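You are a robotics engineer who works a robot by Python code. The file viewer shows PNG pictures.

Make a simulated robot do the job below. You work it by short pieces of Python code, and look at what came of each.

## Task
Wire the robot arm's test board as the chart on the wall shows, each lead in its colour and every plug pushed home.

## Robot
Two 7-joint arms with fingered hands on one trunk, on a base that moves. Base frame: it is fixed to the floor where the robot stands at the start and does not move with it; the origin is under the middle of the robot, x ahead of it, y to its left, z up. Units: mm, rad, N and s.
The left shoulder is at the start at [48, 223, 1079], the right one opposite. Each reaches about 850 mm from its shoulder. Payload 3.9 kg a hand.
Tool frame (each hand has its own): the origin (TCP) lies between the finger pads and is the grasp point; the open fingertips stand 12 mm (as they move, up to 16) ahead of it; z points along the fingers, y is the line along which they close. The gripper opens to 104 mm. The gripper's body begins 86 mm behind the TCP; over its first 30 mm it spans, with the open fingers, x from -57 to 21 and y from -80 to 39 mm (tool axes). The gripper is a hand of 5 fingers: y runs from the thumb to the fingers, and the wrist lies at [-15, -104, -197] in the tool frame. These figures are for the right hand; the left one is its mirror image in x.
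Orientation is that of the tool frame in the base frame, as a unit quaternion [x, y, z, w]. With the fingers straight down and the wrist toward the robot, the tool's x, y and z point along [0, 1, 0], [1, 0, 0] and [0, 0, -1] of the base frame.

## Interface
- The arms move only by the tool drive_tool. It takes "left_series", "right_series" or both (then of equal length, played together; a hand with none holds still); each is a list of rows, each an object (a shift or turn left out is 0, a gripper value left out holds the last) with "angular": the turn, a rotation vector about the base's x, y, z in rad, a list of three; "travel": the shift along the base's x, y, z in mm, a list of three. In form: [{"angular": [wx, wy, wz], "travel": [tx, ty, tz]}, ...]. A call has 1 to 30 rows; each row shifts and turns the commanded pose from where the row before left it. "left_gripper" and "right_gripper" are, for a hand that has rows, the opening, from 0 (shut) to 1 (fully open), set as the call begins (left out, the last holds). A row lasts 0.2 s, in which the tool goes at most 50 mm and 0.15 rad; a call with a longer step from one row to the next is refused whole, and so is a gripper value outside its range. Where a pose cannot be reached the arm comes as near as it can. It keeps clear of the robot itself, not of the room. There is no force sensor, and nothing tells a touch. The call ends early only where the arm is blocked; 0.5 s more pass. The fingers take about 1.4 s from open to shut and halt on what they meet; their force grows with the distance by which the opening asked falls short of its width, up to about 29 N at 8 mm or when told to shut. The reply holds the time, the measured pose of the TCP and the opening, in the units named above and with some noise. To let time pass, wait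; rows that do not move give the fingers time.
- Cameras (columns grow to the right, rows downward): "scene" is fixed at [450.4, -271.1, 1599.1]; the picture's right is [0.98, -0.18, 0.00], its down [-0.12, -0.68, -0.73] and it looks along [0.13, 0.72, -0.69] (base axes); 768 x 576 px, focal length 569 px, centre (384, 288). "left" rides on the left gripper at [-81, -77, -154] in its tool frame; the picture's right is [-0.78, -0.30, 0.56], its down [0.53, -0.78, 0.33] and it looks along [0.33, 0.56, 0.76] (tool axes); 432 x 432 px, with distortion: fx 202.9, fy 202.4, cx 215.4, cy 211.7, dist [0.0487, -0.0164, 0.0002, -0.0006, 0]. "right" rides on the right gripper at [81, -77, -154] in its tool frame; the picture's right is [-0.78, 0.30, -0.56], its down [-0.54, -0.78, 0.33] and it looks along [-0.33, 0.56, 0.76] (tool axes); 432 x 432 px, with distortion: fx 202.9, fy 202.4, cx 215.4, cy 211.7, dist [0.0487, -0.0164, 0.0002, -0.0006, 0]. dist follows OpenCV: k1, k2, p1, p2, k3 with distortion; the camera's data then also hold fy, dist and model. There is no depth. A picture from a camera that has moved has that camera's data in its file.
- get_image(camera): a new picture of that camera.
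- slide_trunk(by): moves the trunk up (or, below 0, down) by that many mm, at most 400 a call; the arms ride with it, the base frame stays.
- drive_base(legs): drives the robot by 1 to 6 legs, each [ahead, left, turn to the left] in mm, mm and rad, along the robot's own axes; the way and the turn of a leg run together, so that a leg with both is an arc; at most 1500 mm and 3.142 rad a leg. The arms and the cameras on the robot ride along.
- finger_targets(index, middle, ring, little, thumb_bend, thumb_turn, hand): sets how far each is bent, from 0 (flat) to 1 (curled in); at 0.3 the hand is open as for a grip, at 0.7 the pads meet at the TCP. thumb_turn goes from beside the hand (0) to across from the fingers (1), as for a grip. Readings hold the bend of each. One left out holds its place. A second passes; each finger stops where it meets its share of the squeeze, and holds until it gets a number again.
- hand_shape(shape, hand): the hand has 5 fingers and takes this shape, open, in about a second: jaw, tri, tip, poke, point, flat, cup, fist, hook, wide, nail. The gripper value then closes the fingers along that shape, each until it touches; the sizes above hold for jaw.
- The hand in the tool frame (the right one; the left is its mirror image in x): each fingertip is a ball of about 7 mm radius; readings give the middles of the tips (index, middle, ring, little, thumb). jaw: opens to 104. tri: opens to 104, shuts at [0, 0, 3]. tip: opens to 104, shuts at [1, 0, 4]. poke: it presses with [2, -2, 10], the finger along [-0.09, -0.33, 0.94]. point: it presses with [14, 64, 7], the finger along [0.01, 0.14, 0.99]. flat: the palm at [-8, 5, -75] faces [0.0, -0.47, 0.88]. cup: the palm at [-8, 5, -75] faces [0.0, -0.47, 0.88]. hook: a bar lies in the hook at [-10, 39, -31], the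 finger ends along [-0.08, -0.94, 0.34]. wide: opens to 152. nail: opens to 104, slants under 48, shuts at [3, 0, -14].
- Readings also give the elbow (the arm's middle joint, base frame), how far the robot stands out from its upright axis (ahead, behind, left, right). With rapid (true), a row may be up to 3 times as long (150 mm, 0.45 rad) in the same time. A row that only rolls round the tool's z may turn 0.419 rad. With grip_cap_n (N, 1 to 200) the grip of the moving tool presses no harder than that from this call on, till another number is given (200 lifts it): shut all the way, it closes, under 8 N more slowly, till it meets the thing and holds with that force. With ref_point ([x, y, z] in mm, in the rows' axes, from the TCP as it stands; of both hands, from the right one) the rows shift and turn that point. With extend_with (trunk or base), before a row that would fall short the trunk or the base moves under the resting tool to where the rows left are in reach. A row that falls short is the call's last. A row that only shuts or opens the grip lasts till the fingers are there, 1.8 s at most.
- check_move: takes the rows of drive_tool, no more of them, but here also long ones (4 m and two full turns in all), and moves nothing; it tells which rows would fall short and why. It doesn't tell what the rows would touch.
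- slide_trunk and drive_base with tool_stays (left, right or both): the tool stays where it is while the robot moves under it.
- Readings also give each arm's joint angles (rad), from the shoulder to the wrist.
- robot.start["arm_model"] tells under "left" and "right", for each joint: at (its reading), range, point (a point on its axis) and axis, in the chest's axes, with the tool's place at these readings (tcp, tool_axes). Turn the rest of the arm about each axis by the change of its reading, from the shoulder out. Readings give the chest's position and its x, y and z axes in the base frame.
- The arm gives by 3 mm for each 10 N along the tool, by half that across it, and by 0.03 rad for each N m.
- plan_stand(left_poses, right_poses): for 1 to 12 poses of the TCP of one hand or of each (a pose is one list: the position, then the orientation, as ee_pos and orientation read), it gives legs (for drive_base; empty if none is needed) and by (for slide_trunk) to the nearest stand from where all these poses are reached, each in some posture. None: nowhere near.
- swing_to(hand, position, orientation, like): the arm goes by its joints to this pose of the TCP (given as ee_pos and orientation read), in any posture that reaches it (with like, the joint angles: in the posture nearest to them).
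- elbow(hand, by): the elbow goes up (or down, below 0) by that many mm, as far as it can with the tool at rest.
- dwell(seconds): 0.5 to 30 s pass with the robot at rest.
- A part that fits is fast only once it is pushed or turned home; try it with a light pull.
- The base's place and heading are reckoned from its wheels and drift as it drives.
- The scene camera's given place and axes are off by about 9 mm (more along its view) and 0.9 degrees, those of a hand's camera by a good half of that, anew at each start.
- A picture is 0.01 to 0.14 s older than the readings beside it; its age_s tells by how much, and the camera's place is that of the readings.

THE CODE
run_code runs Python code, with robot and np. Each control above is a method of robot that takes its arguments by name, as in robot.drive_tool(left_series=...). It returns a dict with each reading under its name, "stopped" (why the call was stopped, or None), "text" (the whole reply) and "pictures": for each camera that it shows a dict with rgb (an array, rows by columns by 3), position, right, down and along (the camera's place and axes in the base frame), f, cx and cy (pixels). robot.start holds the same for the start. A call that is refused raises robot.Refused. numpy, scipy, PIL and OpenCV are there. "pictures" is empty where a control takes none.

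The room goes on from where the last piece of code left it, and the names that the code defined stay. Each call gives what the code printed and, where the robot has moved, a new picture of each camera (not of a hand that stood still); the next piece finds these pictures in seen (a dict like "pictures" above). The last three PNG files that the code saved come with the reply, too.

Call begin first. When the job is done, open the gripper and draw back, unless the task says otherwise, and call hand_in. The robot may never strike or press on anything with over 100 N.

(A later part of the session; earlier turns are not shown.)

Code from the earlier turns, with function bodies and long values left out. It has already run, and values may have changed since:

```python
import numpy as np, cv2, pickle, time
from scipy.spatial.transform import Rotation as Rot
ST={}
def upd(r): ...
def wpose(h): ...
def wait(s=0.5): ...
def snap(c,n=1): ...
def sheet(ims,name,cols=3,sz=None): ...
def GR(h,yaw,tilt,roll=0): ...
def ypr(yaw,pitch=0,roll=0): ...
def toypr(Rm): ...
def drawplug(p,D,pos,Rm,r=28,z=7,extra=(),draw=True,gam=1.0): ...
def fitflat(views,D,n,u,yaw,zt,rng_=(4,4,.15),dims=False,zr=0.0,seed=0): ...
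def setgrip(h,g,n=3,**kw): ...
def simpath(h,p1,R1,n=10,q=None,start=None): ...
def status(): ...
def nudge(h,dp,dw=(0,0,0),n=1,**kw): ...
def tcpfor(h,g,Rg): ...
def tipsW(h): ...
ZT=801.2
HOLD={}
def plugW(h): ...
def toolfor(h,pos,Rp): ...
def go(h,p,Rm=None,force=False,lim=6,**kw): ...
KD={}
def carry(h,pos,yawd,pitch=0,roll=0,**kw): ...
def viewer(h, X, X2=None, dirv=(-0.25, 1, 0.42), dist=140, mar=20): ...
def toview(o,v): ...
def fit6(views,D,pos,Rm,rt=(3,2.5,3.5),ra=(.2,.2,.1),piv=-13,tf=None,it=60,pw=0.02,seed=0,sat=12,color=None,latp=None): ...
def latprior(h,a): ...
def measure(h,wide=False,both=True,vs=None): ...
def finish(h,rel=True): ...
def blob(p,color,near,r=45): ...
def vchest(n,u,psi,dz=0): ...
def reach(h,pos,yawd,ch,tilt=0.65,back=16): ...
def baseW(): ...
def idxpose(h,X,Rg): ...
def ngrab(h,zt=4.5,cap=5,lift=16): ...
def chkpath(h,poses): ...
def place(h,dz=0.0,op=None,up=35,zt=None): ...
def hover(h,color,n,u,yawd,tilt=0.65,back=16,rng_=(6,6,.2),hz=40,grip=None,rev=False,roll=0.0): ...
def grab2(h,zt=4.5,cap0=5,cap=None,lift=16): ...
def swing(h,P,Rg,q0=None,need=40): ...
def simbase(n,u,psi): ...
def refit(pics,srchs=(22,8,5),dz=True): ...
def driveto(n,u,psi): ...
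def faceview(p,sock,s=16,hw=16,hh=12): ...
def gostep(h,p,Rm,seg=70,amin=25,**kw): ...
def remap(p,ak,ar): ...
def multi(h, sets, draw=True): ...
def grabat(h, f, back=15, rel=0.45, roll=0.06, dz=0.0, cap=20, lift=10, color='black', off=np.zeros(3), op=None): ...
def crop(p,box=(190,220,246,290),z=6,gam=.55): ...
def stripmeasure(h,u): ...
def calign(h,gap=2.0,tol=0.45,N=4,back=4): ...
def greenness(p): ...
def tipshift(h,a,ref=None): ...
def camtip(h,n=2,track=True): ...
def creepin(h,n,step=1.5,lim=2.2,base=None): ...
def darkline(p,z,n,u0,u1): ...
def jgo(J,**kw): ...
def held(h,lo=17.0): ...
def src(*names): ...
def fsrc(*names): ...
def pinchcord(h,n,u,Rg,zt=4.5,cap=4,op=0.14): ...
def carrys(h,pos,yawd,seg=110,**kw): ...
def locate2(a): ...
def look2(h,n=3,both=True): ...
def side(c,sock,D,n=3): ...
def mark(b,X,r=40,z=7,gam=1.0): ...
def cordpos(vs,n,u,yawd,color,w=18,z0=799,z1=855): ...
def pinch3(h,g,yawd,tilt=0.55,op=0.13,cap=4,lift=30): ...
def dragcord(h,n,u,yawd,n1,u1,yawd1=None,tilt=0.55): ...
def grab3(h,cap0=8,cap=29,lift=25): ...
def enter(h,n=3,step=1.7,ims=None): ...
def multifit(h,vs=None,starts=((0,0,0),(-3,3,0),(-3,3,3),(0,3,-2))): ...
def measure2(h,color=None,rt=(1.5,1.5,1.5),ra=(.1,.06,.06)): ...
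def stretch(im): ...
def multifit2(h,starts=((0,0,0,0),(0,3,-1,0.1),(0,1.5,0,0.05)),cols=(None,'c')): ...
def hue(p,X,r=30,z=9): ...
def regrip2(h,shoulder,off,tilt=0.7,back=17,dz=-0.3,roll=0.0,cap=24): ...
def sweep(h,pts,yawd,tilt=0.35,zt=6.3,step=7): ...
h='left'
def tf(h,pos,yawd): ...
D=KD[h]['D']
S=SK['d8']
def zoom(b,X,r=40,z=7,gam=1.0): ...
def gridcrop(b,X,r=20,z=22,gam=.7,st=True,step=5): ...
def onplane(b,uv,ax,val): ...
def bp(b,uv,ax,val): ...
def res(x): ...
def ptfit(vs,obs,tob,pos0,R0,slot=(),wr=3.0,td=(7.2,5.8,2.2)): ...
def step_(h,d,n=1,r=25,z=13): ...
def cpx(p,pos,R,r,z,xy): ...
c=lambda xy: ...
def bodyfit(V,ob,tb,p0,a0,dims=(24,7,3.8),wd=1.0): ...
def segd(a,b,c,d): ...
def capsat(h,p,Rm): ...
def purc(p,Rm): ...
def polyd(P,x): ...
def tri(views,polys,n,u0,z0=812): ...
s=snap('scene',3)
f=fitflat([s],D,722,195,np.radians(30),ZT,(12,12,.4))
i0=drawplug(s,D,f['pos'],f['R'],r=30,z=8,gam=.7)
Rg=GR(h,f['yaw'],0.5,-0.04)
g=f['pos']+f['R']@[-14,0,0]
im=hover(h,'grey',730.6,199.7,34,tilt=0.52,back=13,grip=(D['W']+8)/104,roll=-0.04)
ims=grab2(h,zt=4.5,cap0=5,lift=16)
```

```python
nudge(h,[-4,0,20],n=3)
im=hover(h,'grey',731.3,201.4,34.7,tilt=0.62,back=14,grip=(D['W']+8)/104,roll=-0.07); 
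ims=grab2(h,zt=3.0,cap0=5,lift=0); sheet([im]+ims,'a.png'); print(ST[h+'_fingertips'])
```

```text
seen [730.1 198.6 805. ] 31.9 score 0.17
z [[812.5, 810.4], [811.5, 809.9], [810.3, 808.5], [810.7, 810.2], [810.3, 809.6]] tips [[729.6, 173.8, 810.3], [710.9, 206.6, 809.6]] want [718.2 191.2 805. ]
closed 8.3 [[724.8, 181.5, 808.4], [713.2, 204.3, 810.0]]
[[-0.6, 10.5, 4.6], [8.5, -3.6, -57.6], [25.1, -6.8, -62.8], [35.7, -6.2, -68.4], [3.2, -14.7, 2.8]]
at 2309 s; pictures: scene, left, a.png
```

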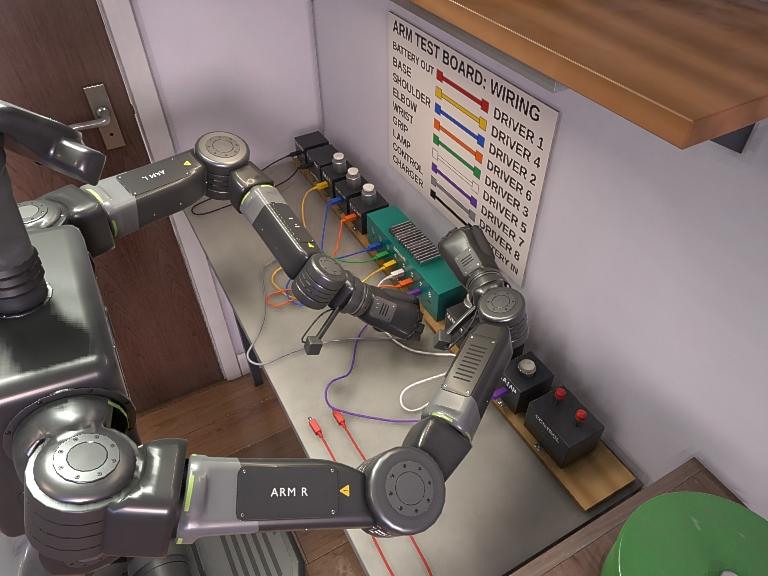

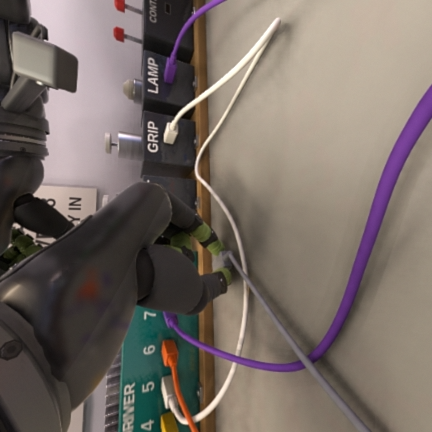

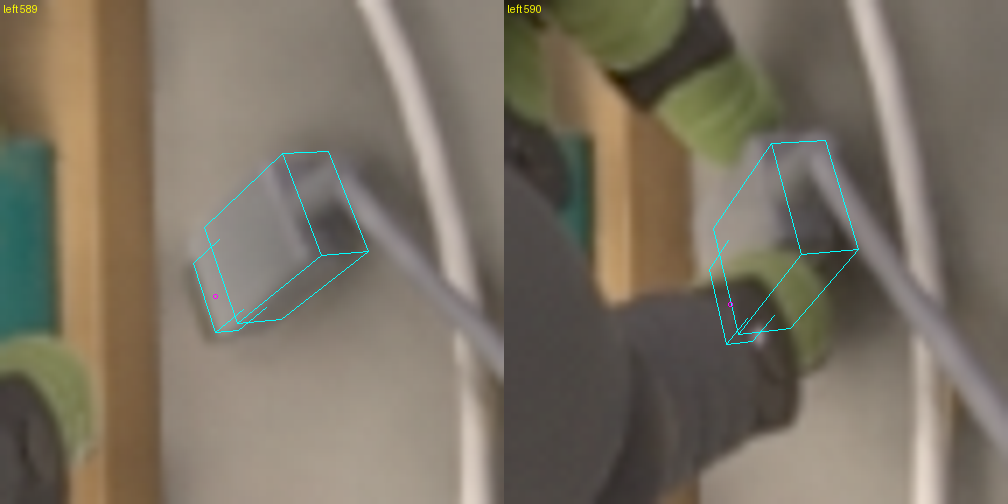

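```python
for i in range(3):
    nudge(h,[0,0,4],n=3); print(tipsW(h)[:,2].round(1),ST[h+'_width'],ST[h+'_fingertips'][0],ST[h+'_fingertips'][4])
wait(0.5); a=snap(h,2); drawplug(a,D,*plugW(h),r=36,z=8,gam=.7).save('a.png')
```

```text
[808.7 810.5] 8.4 [-0.6, 10.5, 4.6] [3.2, -14.7, 2.8]
[812.1 813.1] 9.1 [-1.6, 11.0, 4.0] [1.7, -15.5, 2.6]
[816.2 817.3] 10.7 [-1.6, 11.0, 4.0] [2.8, -15.8, 3.2]
at 2312 s; pictures: scene, left, a.png
```

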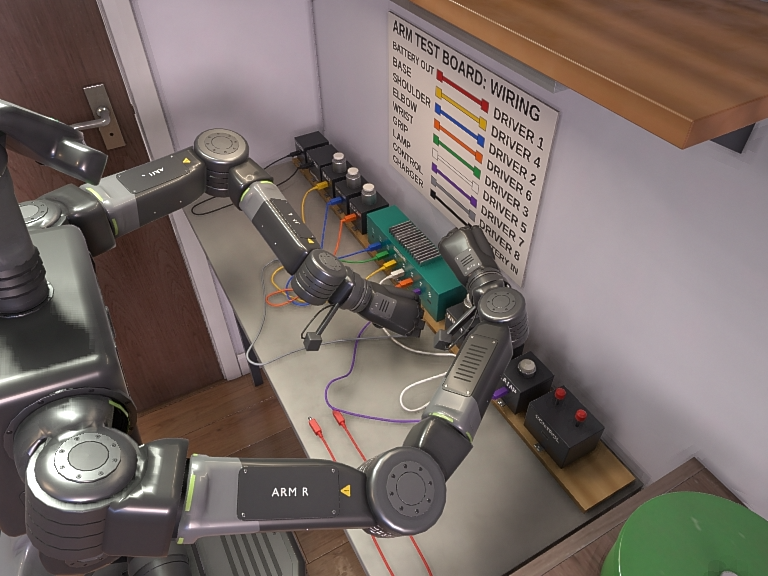

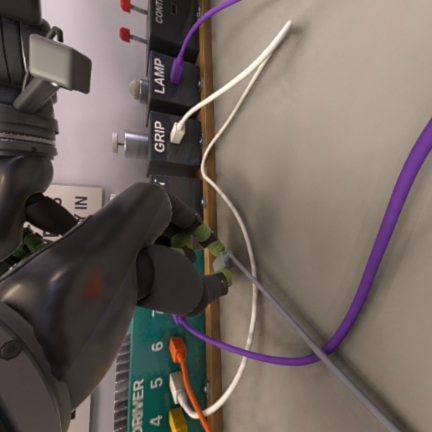

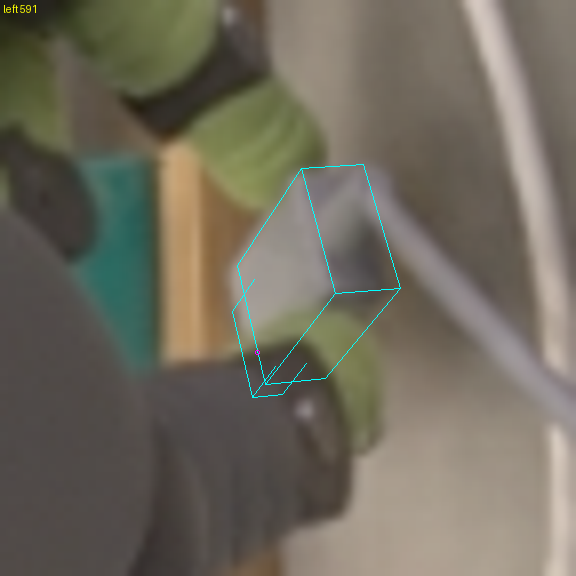

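```python
nudge(h,[0,0,12],n=3); 
carry(h,np.array([738,178,826.]),0,step=6,astep=.06,lim=0); print(held(h,15))
v=viewer(h,np.array([748,178,818.]),S+[-5,0,0],dirv=(-0.3,1,0.6))
print(wpose('right')[0].round(1))
```

```text
([-1.6, 11.0, 4.0], [2.8, -15.8, 3.2])
{'p': array([836.371, 144.495, 959.047]), 'dir': array([-0.31, -0.82,  0.48]), 'dist': 186, 'ytr': array([0.34, 1.25, 0.3 ]), 'uv': (36, 102), 'cost': np.float64(4.4)}
[835.9 212.2 945. ]
at 2316 s; pictures: scene, left
```

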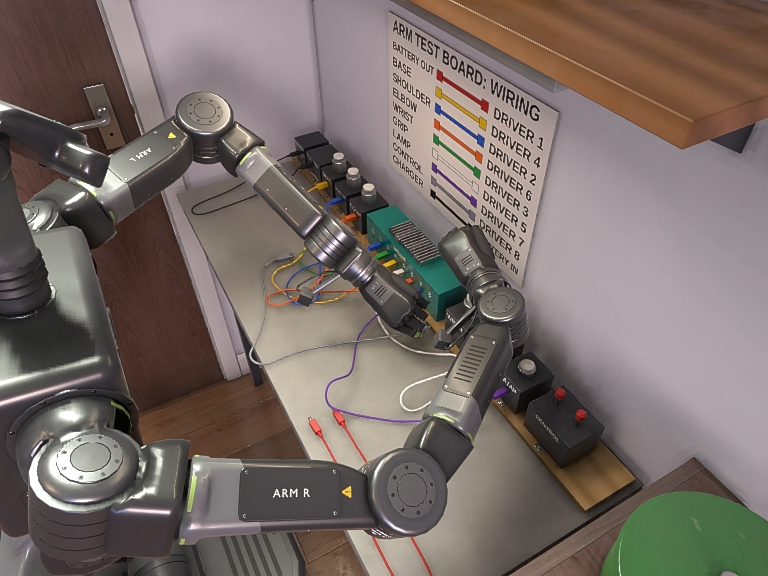

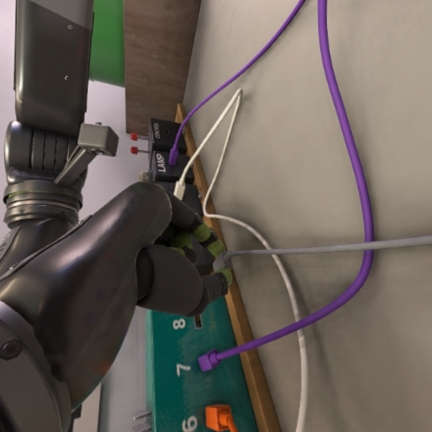

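```python
VD8=wpose('right')
toview('right',v); KD[h]['color']=None; KD[h]['sock']='d8'
ims=measure(h,wide=True); sheet(ims,'a.png'); status()
```

```text
left loc (2, 0.04, 0.0); right loc (10, 1.23, 0.09); tip [751.4 175.4 826. ] ypr [-1.9 -1.   1.4] score 0.356 moved [ 3.3 -2.4 -1.7] tilt 0.62 pinch in plug [-18.5   0.6   3.5]
left [723.5 175.9 834.2] q [ 1.88  0.46 -2.08  1.73  0.94 -0.3   0.04] elb [ 500.  543. 1125.] w 10.7 clr hand 34 arm 184
right [835.4 143.6 958.8] q [ 1.25  0.61 -1.08  1.42  2.2  -0.42 -2.15] elb [ 460. -208.  965.] w 15.2 clr hand 30 arm 52
at 2318 s; pictures: scene, right, a.png
```

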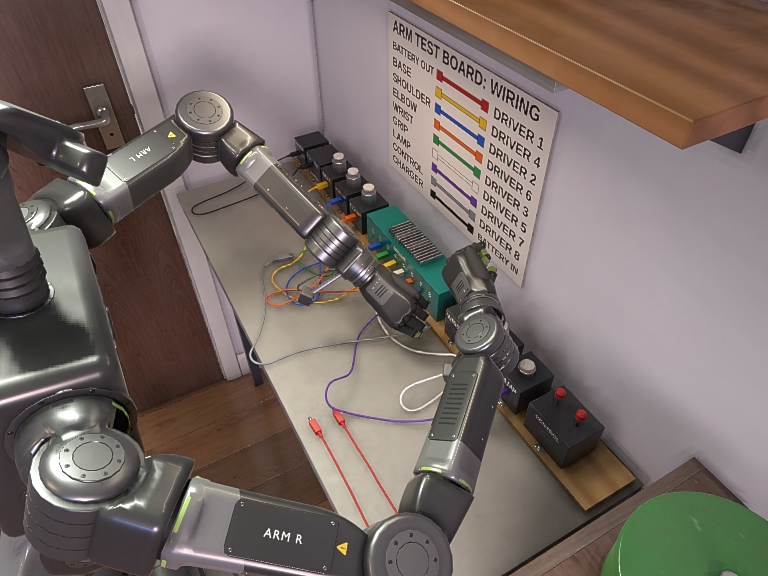

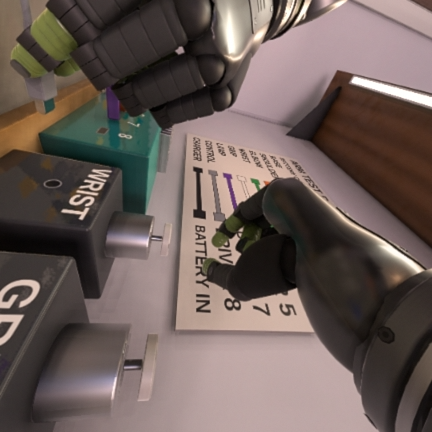

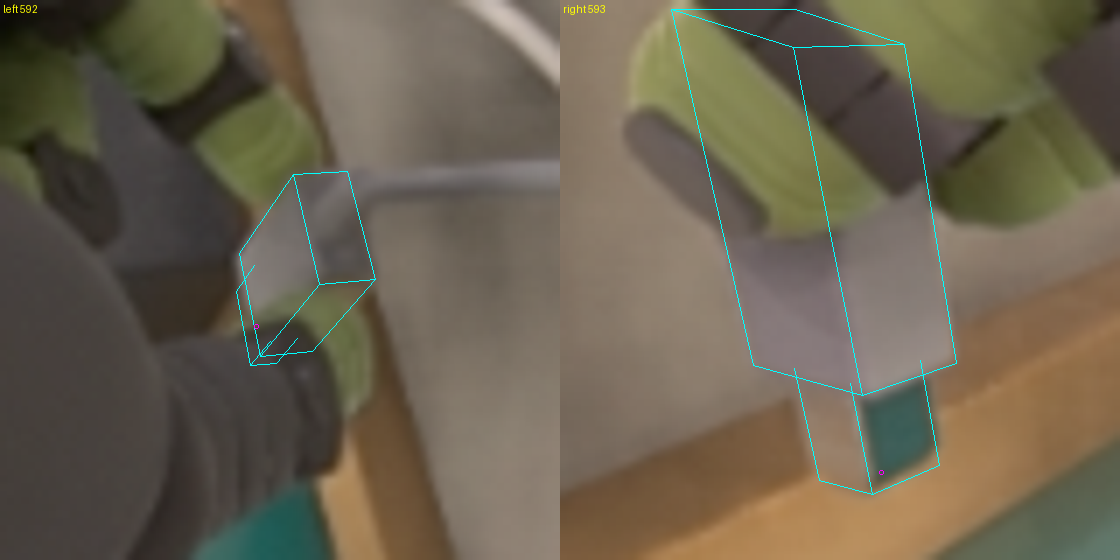

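```python
Rl=ypr(0,np.radians(15),0); posl=np.array([758,176,814.3])-Rl@[4.5,0,-2.2]
p,R=toolfor(h,posl,Rl); print(posl.round(1),simpath(h,p,R))
go(h,*toolfor(h,posl+[0,0,8],Rl),step=5,astep=.05,lim=0); wait(0.5)
ims=measure(h); e=posl-plugW(h)[0]; print(e.round(1))
nudge(h,e+[0,0,0.3],n=4); wait(0.5); print((plugW(h)[0]-posl).round(1),held(h,15))
b=snap('right',2); locate2(b); ims.append(drawplug(b,D,*plugW(h),r=40,z=7,gam=.75)); sheet(ims,'a.png')
```

```text
[753.1 176.  815.3] {'hand': 15, 'tips': 7, 'arm': 112, 'pair': 48, 'err': 0.0, 'q': array([ 1.489,  0.569, -1.74 ,  1.806,  0.272, -0.494,  0.166])}
left loc (2, 0.03, 0.01); right loc (10, 1.2, 0.09); tip [761.6 176.5 826.9] ypr [-0.1 15.4 -0.1] score 0.391 moved [ 0.6 -0.2  1.5] tilt 0.91 pinch in plug [-18.5   0.5   3.5]
[ 0.1 -0.6 -9.3]
[-0.6 -1.5 -1.8] ([-1.6, 11.0, 4.0], [2.8, -15.8, 3.2])
at 2323 s; pictures: scene, left, a.png
```

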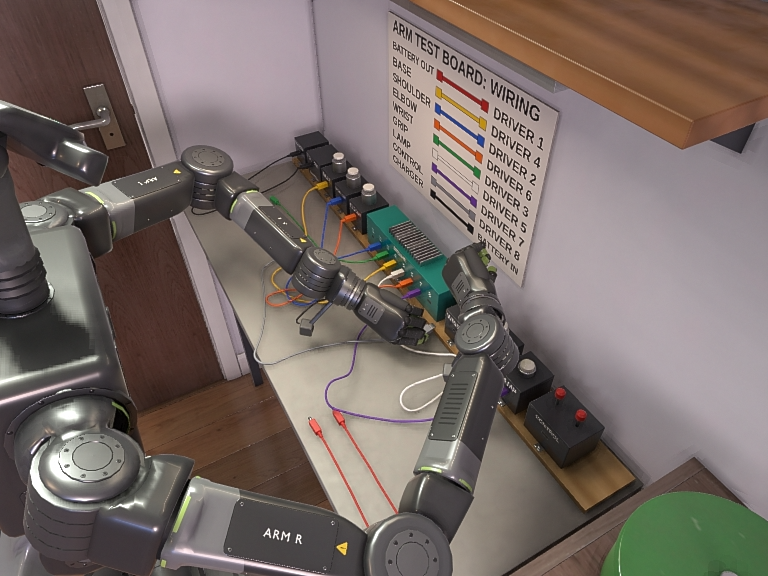

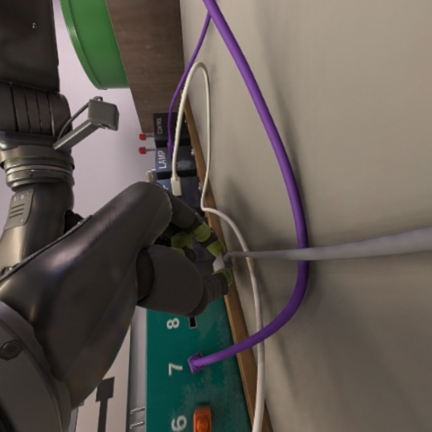

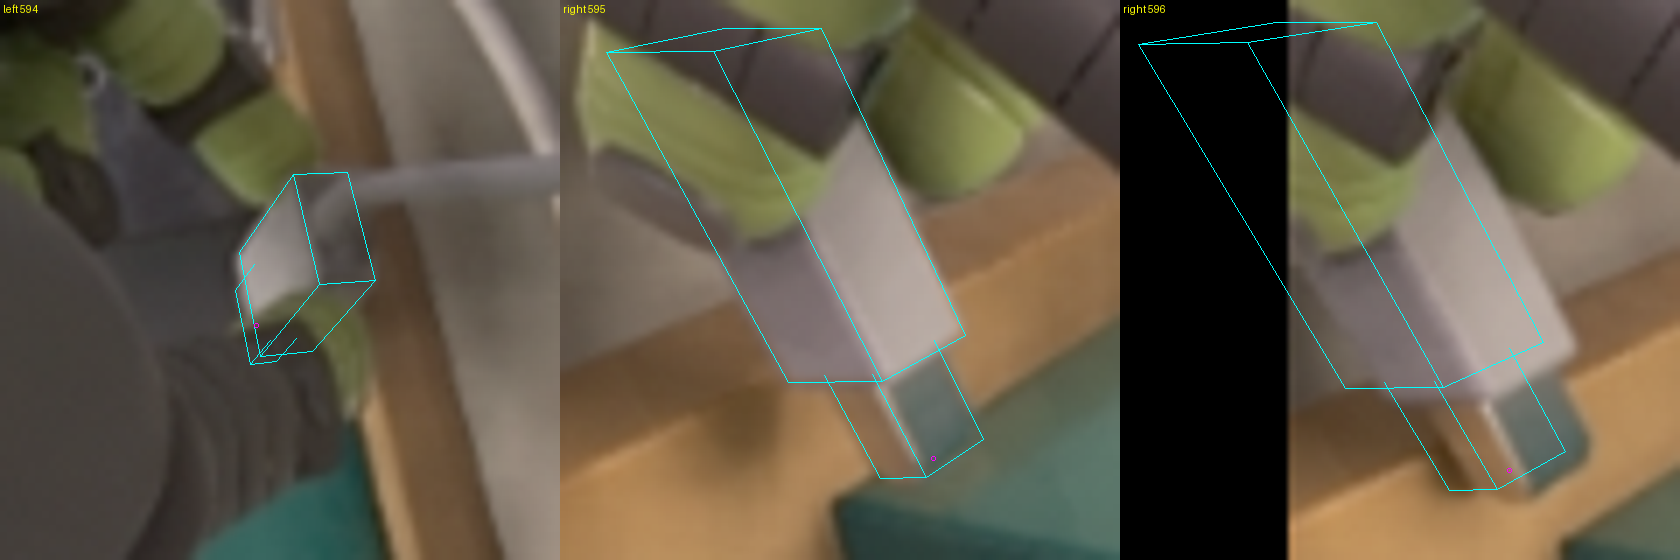

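```python
setgrip(h,(D['W']+6)/104,7); wait(0.5); print(tipsW(h).round(1))
vs=look2(h,n=4); off=latprior(h,vs[0])[0]-tipsW(h).mean(0); print('off',off.round(1))
f=fit6(vs,D,posl+[0,0,-1],ypr(0,np.radians(20),0),rt=(2.5,3,1.5),ra=(.15,.15,.12),piv=3,pw=0.005)
print(f['pos'].round(1),np.degrees(toypr(f['R'])).round(1),f['score']); print('tips in plug',((tipsW(h)+off-f['pos'])@f['R']).round(1))
sheet([drawplug(p,D,f['pos'],f['R'],r=40,z=10,extra=list(tipsW(h)+off),gam=.6) for p in vs],'a.png')
```

```text
[[736.2 156.8 813. ]
 [734.3 192.7 810.7]]
left loc (3, 3.21, 0.01); right loc (10, 1.27, 0.08); off [-0.6 -0.6  1.9]
[752.5 174.5 813.8] [-3.8 18.3  2.5] 0.44
tips in plug [[-14.5 -19.    6.7]
 [-19.3  16.6   4.3]]
at 2325 s; pictures: scene, left, a.png
```

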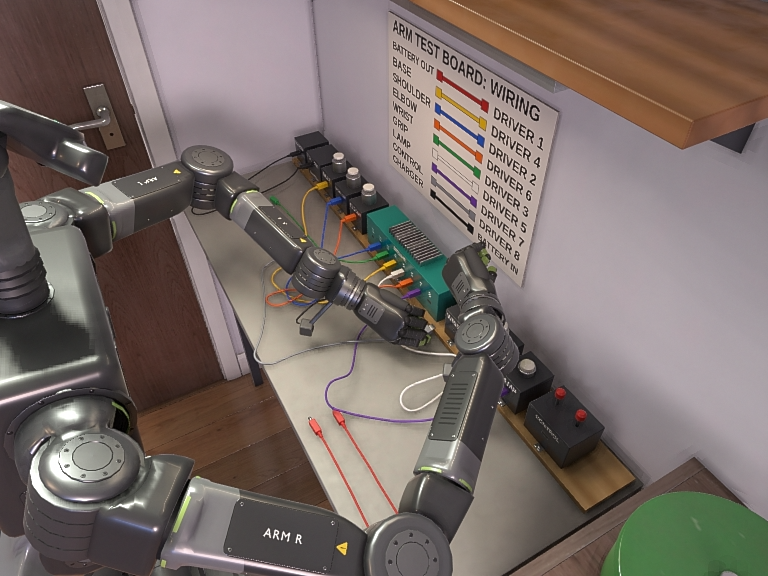

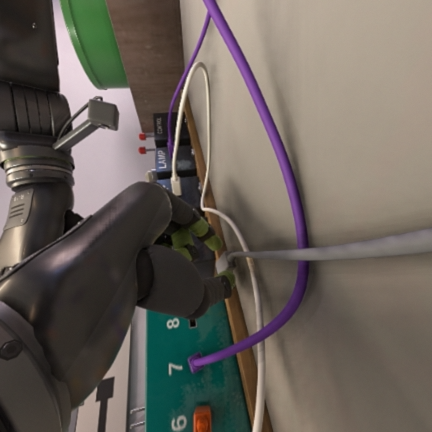

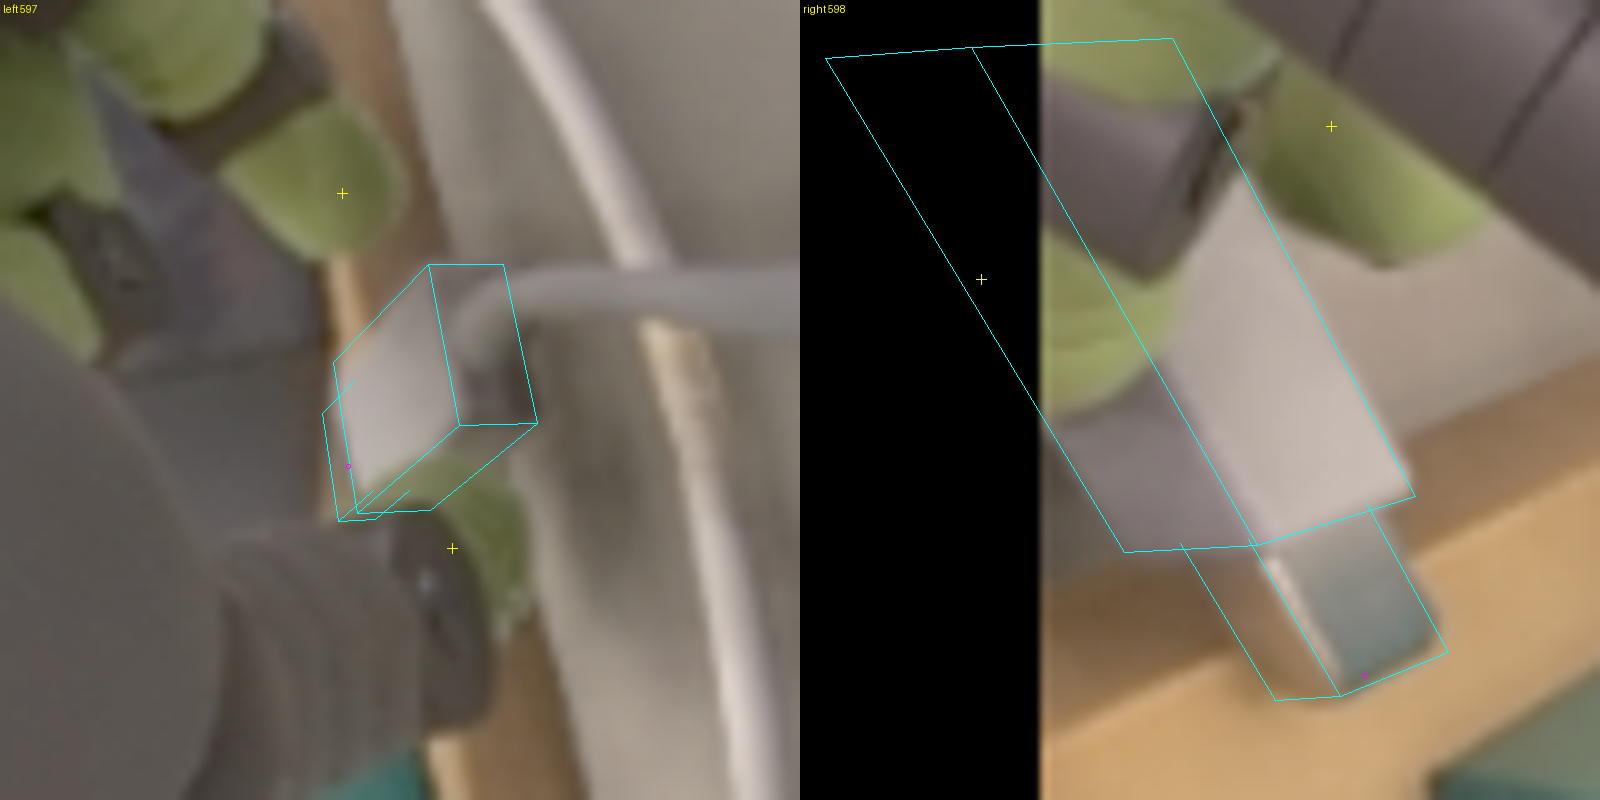

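```python
T=(tipsW(h)+off-f['pos'])@f['R']; d=T[1]-T[0]; yawe=np.arctan2(-d[0],d[1]); rolle=np.arctan2(d[2],d[1]); print(np.degrees([yawe,rolle]),ST[h+'_fingertips'][0],ST[h+'_fingertips'][4])
Rc=wpose(h)[1]; Rn=Rot.from_rotvec(f['R']@[-rolle*0.7,0.04,-yawe*0.7]).as_matrix()@Rc
off=np.array([-0.6,-0.8,0.8])
g=f['pos']+f['R']@[-12.5,0,0.3]-off; print('g',g.round(1),simpath(h,tcpfor(h,g,Rn),Rn))
go(h,tcpfor(h,g+[0,0,3],Rn),Rn,step=3,astep=.03,lim=-3); t=tipsW(h).mean(0); nudge(h,(g-t)*[.8,.8,1]+[0,0,-0.7],n=3); wait(0.5)
print(tipsW(h).round(1))
vs=look2(h,n=4); off2=latprior(h,vs[0])[0]-tipsW(h).mean(0); print('off',off2.round(1))
f=fit6(vs,D,f['pos'],f['R'],rt=(1.5,2,1),ra=(.1,.1,.1),piv=3,pw=0.005)
print(f['pos'].round(1),np.degrees(toypr(f['R'])).round(1),f['score']); print('tips in plug',((tipsW(h)+off2-f['pos'])@f['R']).round(1))
sheet([drawplug(p,D,f['pos'],f['R'],r=40,z=10,extra=list(tipsW(h)+off2),gam=.6) for p in vs],'a.png')
```

```text
[ 7.691 -3.878] [0.3, 17.3, 5.5] [0.2, -18.6, 3.3]
g [741.1 176.  809.4] {'hand': 8, 'tips': 1, 'arm': 110, 'pair': 72, 'err': 0.001, 'q': array([ 1.625,  0.528, -1.881,  1.746,  0.445, -0.402,  0.081])}
[[739.9 158.8 806.5]
 [740.6 194.  807.4]]
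left loc (2, 0.04, 0.02); right loc (9, 1.28, 0.07); off [-0.5 -0.5  1.5]
[752.6 175.3 813.9] [-1.5 19.1 -0.4] 0.407
tips in plug [[-13.9 -17.4  -1.5]
 [-13.8  17.8  -0.4]]
at 2329 s; pictures: scene, left, a.png
```

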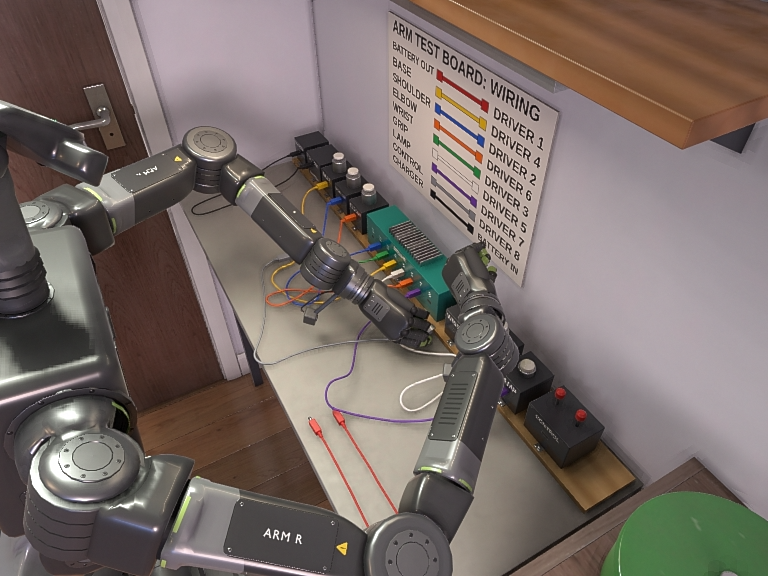

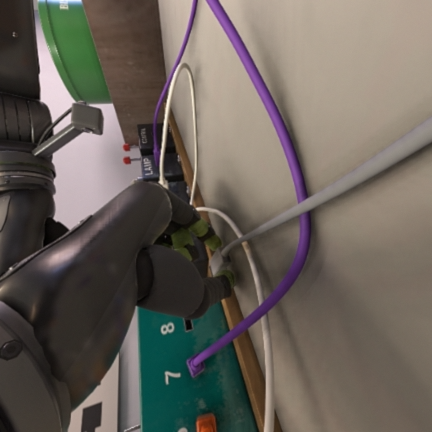

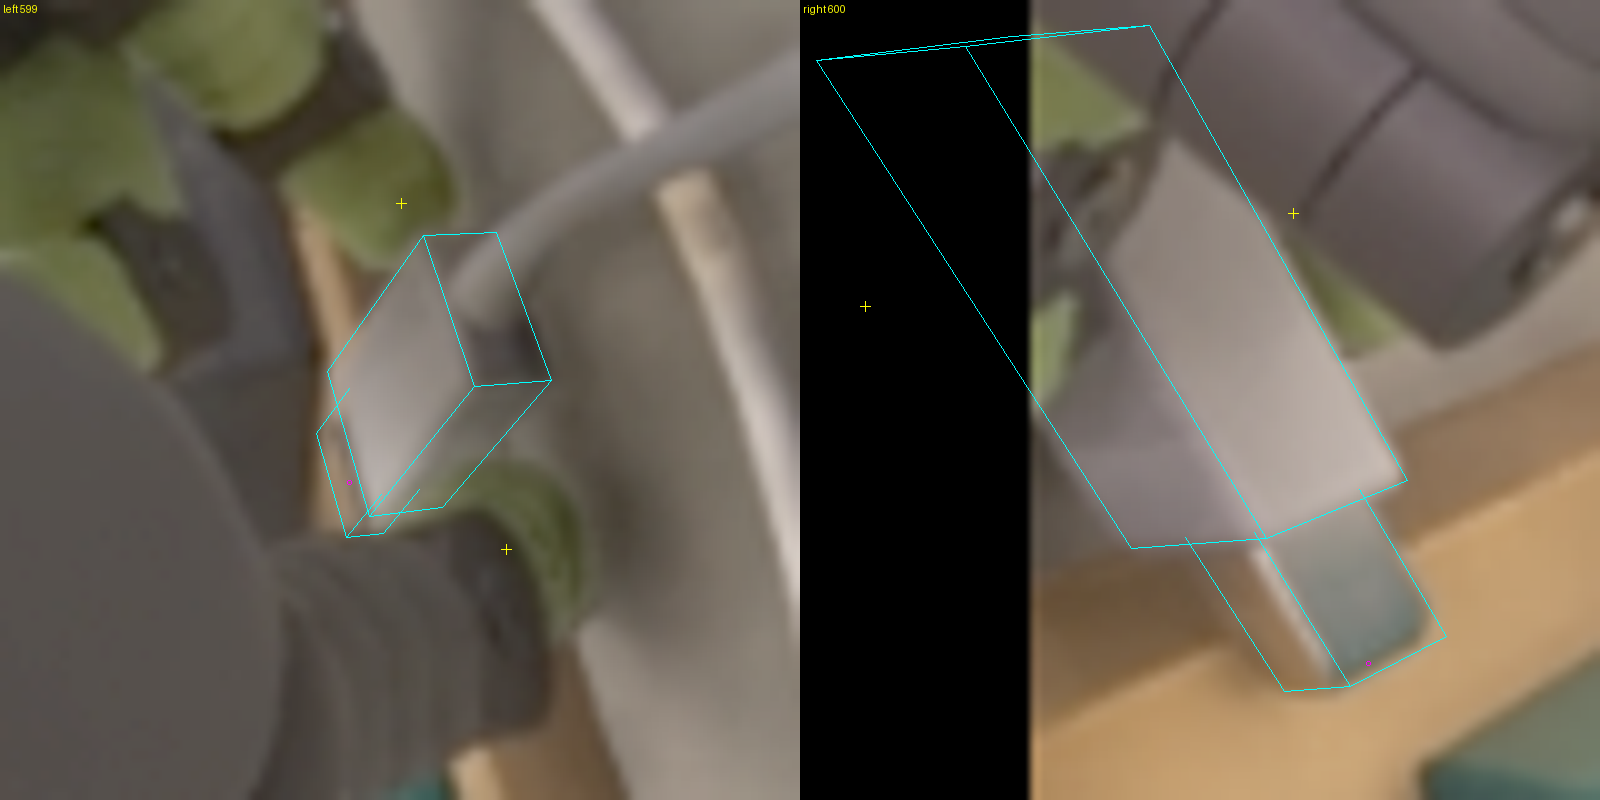

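```python
nudge(h,[0,0,0.6])
setgrip(h,0.0,9,grip_cap_n=5); print('closed',ST[h+'_width'],tipsW(h).round(1).tolist())
p,Rm=wpose(h); pos=f['pos']-off2; t=tipsW(h).mean(0); lat=f['R'][:,1]*((t-pos)@f['R'][:,1]); HOLD[h]=[Rm.T@(pos+lat-p),Rm.T@f['R']]; KD[h]['back']=14
nudge(h,[-2,0,8],n=3); setgrip(h,0.0,3,grip_cap_n=14); print(ST[h+'_width'],held(h,15))
carry(h,np.array([742,180,835.]),0,step=6,astep=.06,lim=0)
ims=measure(h,wide=True); sheet(ims,'a.png'); status(); print(held(h,15))
```

```text
closed 12.1 [[737.7, 164.7, 806.2], [739.8, 192.1, 806.6]]
11.7 ([-0.9, 12.2, 4.3], [-1.3, -14.1, 3.4])
left loc None; right loc (9, 1.32, 0.09); tip [748.9 178.4 833.8] ypr [-0.1 -1.5  3.4] score 0.363 moved [-2.5  0.6 -1.9] tilt 0.53 pinch in plug [-14.3   0.6  -0.3]
left [725.6 176.  838.5] q [ 2.22  0.18 -2.55  1.66  1.28  0.1   0.12] elb [ 494.  456. 1223.] w 12.8 clr hand 28 arm 138
right [835.5 143.1 958.8] q [ 1.26  0.61 -1.08  1.43  2.19 -0.42 -2.14] elb [ 463. -209.  964.] w 15.2 clr hand 30 arm 49
([-0.9, 12.2, 4.3], [0.2, -14.9, 2.9])
at 2336 s; pictures: scene, left, a.png
```

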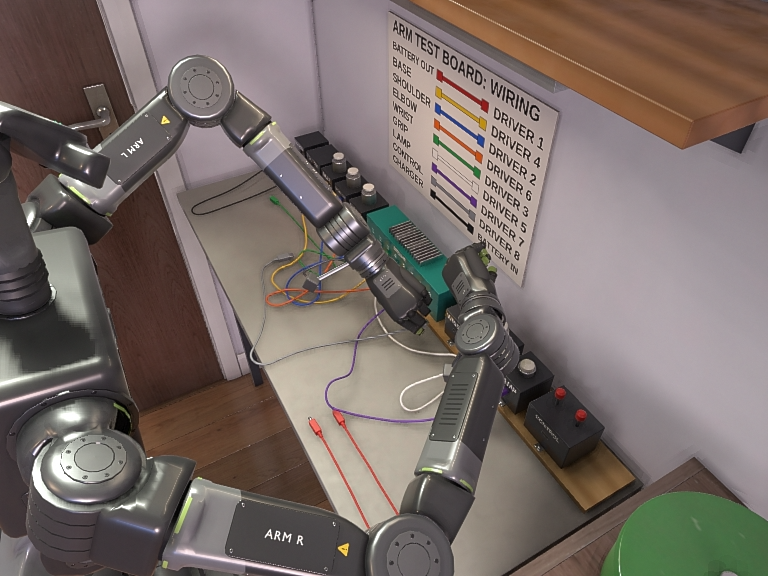

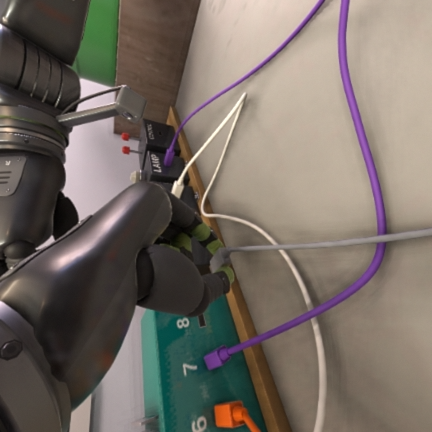

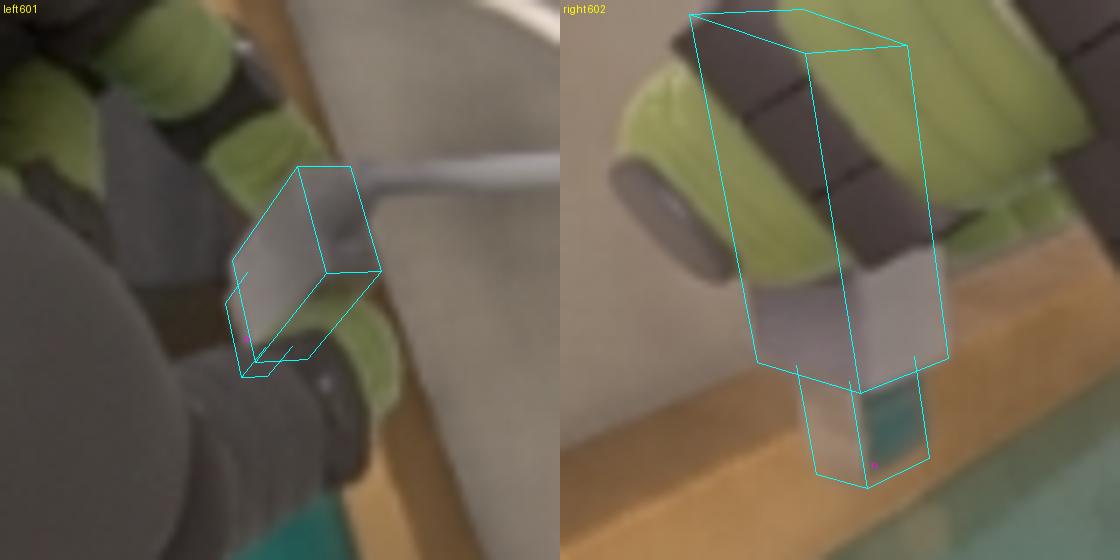

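```python
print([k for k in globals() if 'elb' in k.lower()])
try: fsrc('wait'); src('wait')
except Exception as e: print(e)
carry(h,np.array([735,195,855.]),0,step=6,astep=.06,lim=0)
r=robot.elbow(hand='left',by=-120); print(r['text'][:200]); wait(0.5); status(); print(held(h,15))
```

```text
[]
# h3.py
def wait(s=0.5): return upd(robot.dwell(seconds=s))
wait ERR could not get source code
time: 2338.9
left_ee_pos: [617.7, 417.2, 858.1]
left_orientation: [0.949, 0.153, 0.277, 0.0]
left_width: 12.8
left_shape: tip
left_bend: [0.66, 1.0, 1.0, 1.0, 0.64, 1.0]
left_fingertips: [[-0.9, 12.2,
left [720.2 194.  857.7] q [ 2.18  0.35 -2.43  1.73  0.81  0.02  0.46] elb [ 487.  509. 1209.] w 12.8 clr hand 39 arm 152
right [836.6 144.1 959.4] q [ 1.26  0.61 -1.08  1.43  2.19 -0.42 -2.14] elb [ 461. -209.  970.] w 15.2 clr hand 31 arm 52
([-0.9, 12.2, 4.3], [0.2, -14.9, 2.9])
at 2339 s; pictures: scene, left
```

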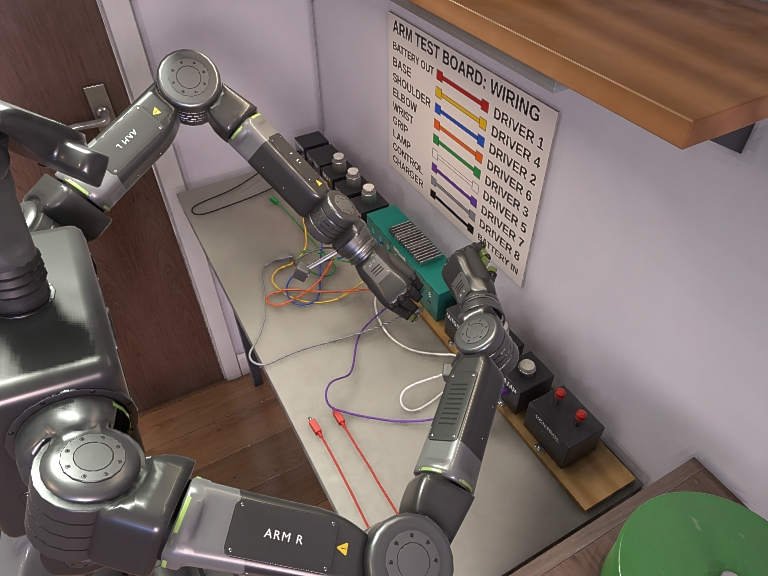

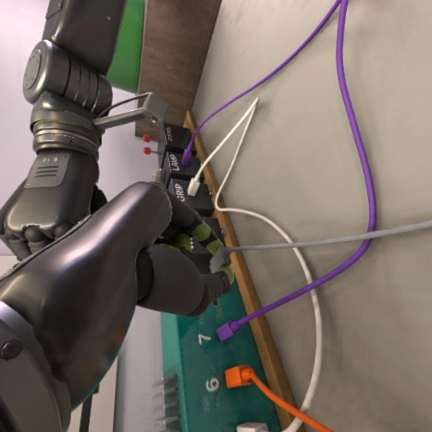

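```python
print(r['stopped']); print(r['text'][-500:])
r=upd(robot.elbow(hand='left',by=-110)); print(r['stopped'],r['text'][-300:]); status(); print(held(h,15))
```

```text
None
 0.65, 1.0]
right_fingertips: [[0.8, 13.2, 4.1], [-9.3, -3.9, -46.4], [-24.3, -7.0, -55.3], [-37.1, -7.9, -62.1], [0.2, -14.2, 2.9]]
right_joint angles: [1.258, 0.613, -1.079, 1.429, 2.194, -0.415, -2.138]
right_elbow: [503.6, -48.0, 969.5]
trunk travel left (down, up): [-200.0, 191.0]
robot x, y, heading: [82.3, 225.8, 0.334]
stands out: [699.0, 414.0, 398.0, 477.0]
chest position: [96.9, 230.5, 1082.3]
chest axes: [[0.9358, 0.3257, -0.1347], [-0.3287, 0.9444, 0.0005], [0.1274, 0.0438, 0.9909]]
None 2.14]
right_elbow: [503.6, -48.0, 969.5]
trunk travel left (down, up): [-199.0, 192.0]
robot x, y, heading: [82.3, 225.8, 0.334]
stands out: [699.0, 414.0, 398.0, 477.0]
chest position: [97.0, 230.6, 1082.3]
chest axes: [[0.9358, 0.3257, -0.1348], [-0.3287, 0.9444, 0.0004], [0.1275, 0.0439, 0.9909]]
left [720.2 194.  857.7] q [ 2.18  0.35 -2.43  1.73  0.81  0.02  0.46] elb [ 487.  509. 1209.] w 12.8 clr hand 39 arm 152
right [836.5 144.2 959.4] q [ 1.26  0.61 -1.08  1.43  2.19 -0.42 -2.14] elb [ 461. -209.  970.] w 15.2 clr hand 31 arm 52
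([-0.9, 12.2, 4.3], [0.2, -14.9, 2.9])
at 2342 s; pictures: scene
```

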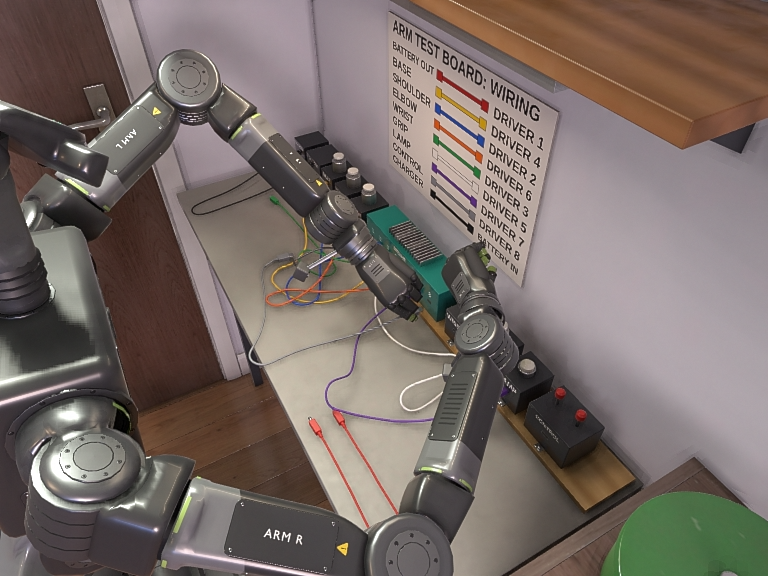

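```python
carry(h,np.array([720,195,865.]),18,step=6,astep=.06,lim=0); status()
r=upd(robot.elbow(hand='left',by=-120)); status(); print(held(h,15))
carry(h,np.array([735,205,852.]),0,step=6,astep=.06,lim=0); status(); print(held(h,15))
```

```text
left [705.7 188.2 870.1] q [ 2.05  0.45 -2.13  1.89  0.71 -0.53  0.64] elb [ 491.  539. 1169.] w 12.8 clr hand 54 arm 174
right [836.6 144.1 959.5] q [ 1.26  0.61 -1.08  1.43  2.19 -0.42 -2.14] elb [ 461. -209.  970.] w 15.2 clr hand 31 arm 52
left [706.  188.2 870.1] q [ 1.63  0.56 -1.61  1.89  0.82 -0.83  0.16] elb [ 488.  570. 1055.] w 12.8 clr hand 54 arm 182
right [836.6 144.4 959.5] q [ 1.26  0.61 -1.08  1.43  2.19 -0.41 -2.13] elb [ 462. -212.  966.] w 15.2 clr hand 31 arm 51
([-0.9, 12.2, 4.3], [0.2, -14.9, 2.9])
left [721.8 203.  857.4] q [ 1.69  0.62 -1.71  1.74  1.41 -0.52 -0.58] elb [ 479.  589. 1065.] w 12.8 clr hand 37 arm 185
right [836.6 144.7 959.4] q [ 1.26  0.61 -1.08  1.43  2.19 -0.41 -2.13] elb [ 463. -206.  967.] w 15.2 clr hand 33 arm 51
([-0.9, 12.2, 4.3], [0.2, -14.9, 2.9])
at 2347 s; pictures: scene, left
```

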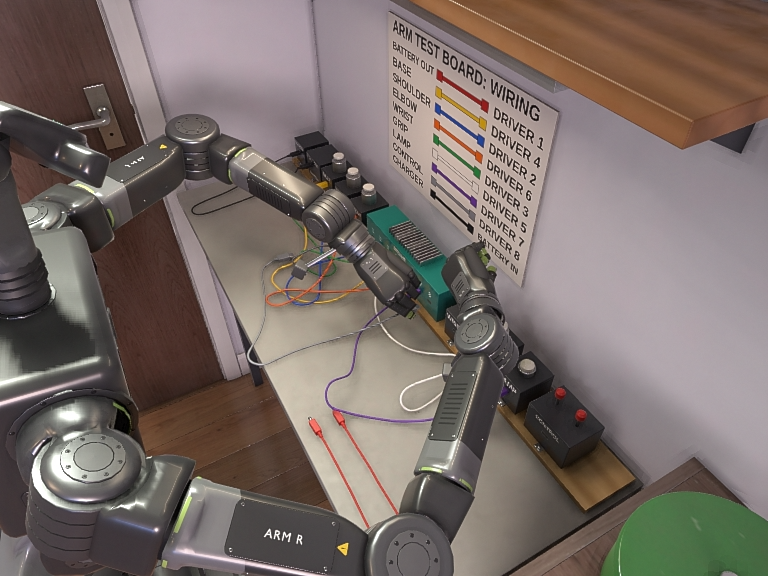

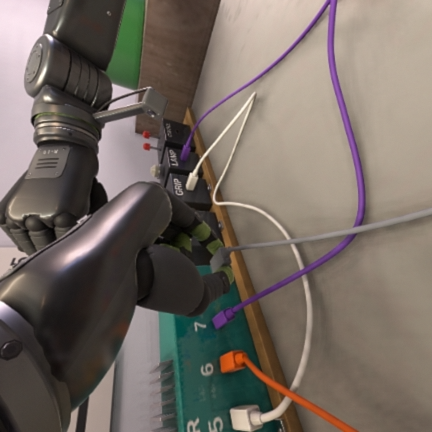

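```python
toview('right',dict(p=VD8[0],R=VD8[1]))
carry(h,S-[D['P']+7,0,0],0,step=6,astep=.05,lim=0)
D['pw']=11.6; D['ph']=4.4
ims=measure2(h,None,rt=(2,2,2),ra=(.1,.1,.08)); sheet(ims,'a.png')
vs=KD[h]['vs']; pos0,R0=plugW(h)
g0=gridcrop(vs[0],pos0-[8,0,0],r=20,z=24); g1=gridcrop(vs[1],S-[15,1,0],r=40,z=12); sheet([g0,g1],'b.png')
```

```text
left loc (2, 0.0, 0.0); right loc (14, 1.56, 0.07); tip-S [-7.3 -1.5 -0.4] ypr [ 0.6  0.  -1.2] score 0.295 moved [-0.9 -2.2  0.8] pinch [-13.6   0.2  -0.1]
at 2351 s; pictures: scene, right, left, a.png, b.png
```

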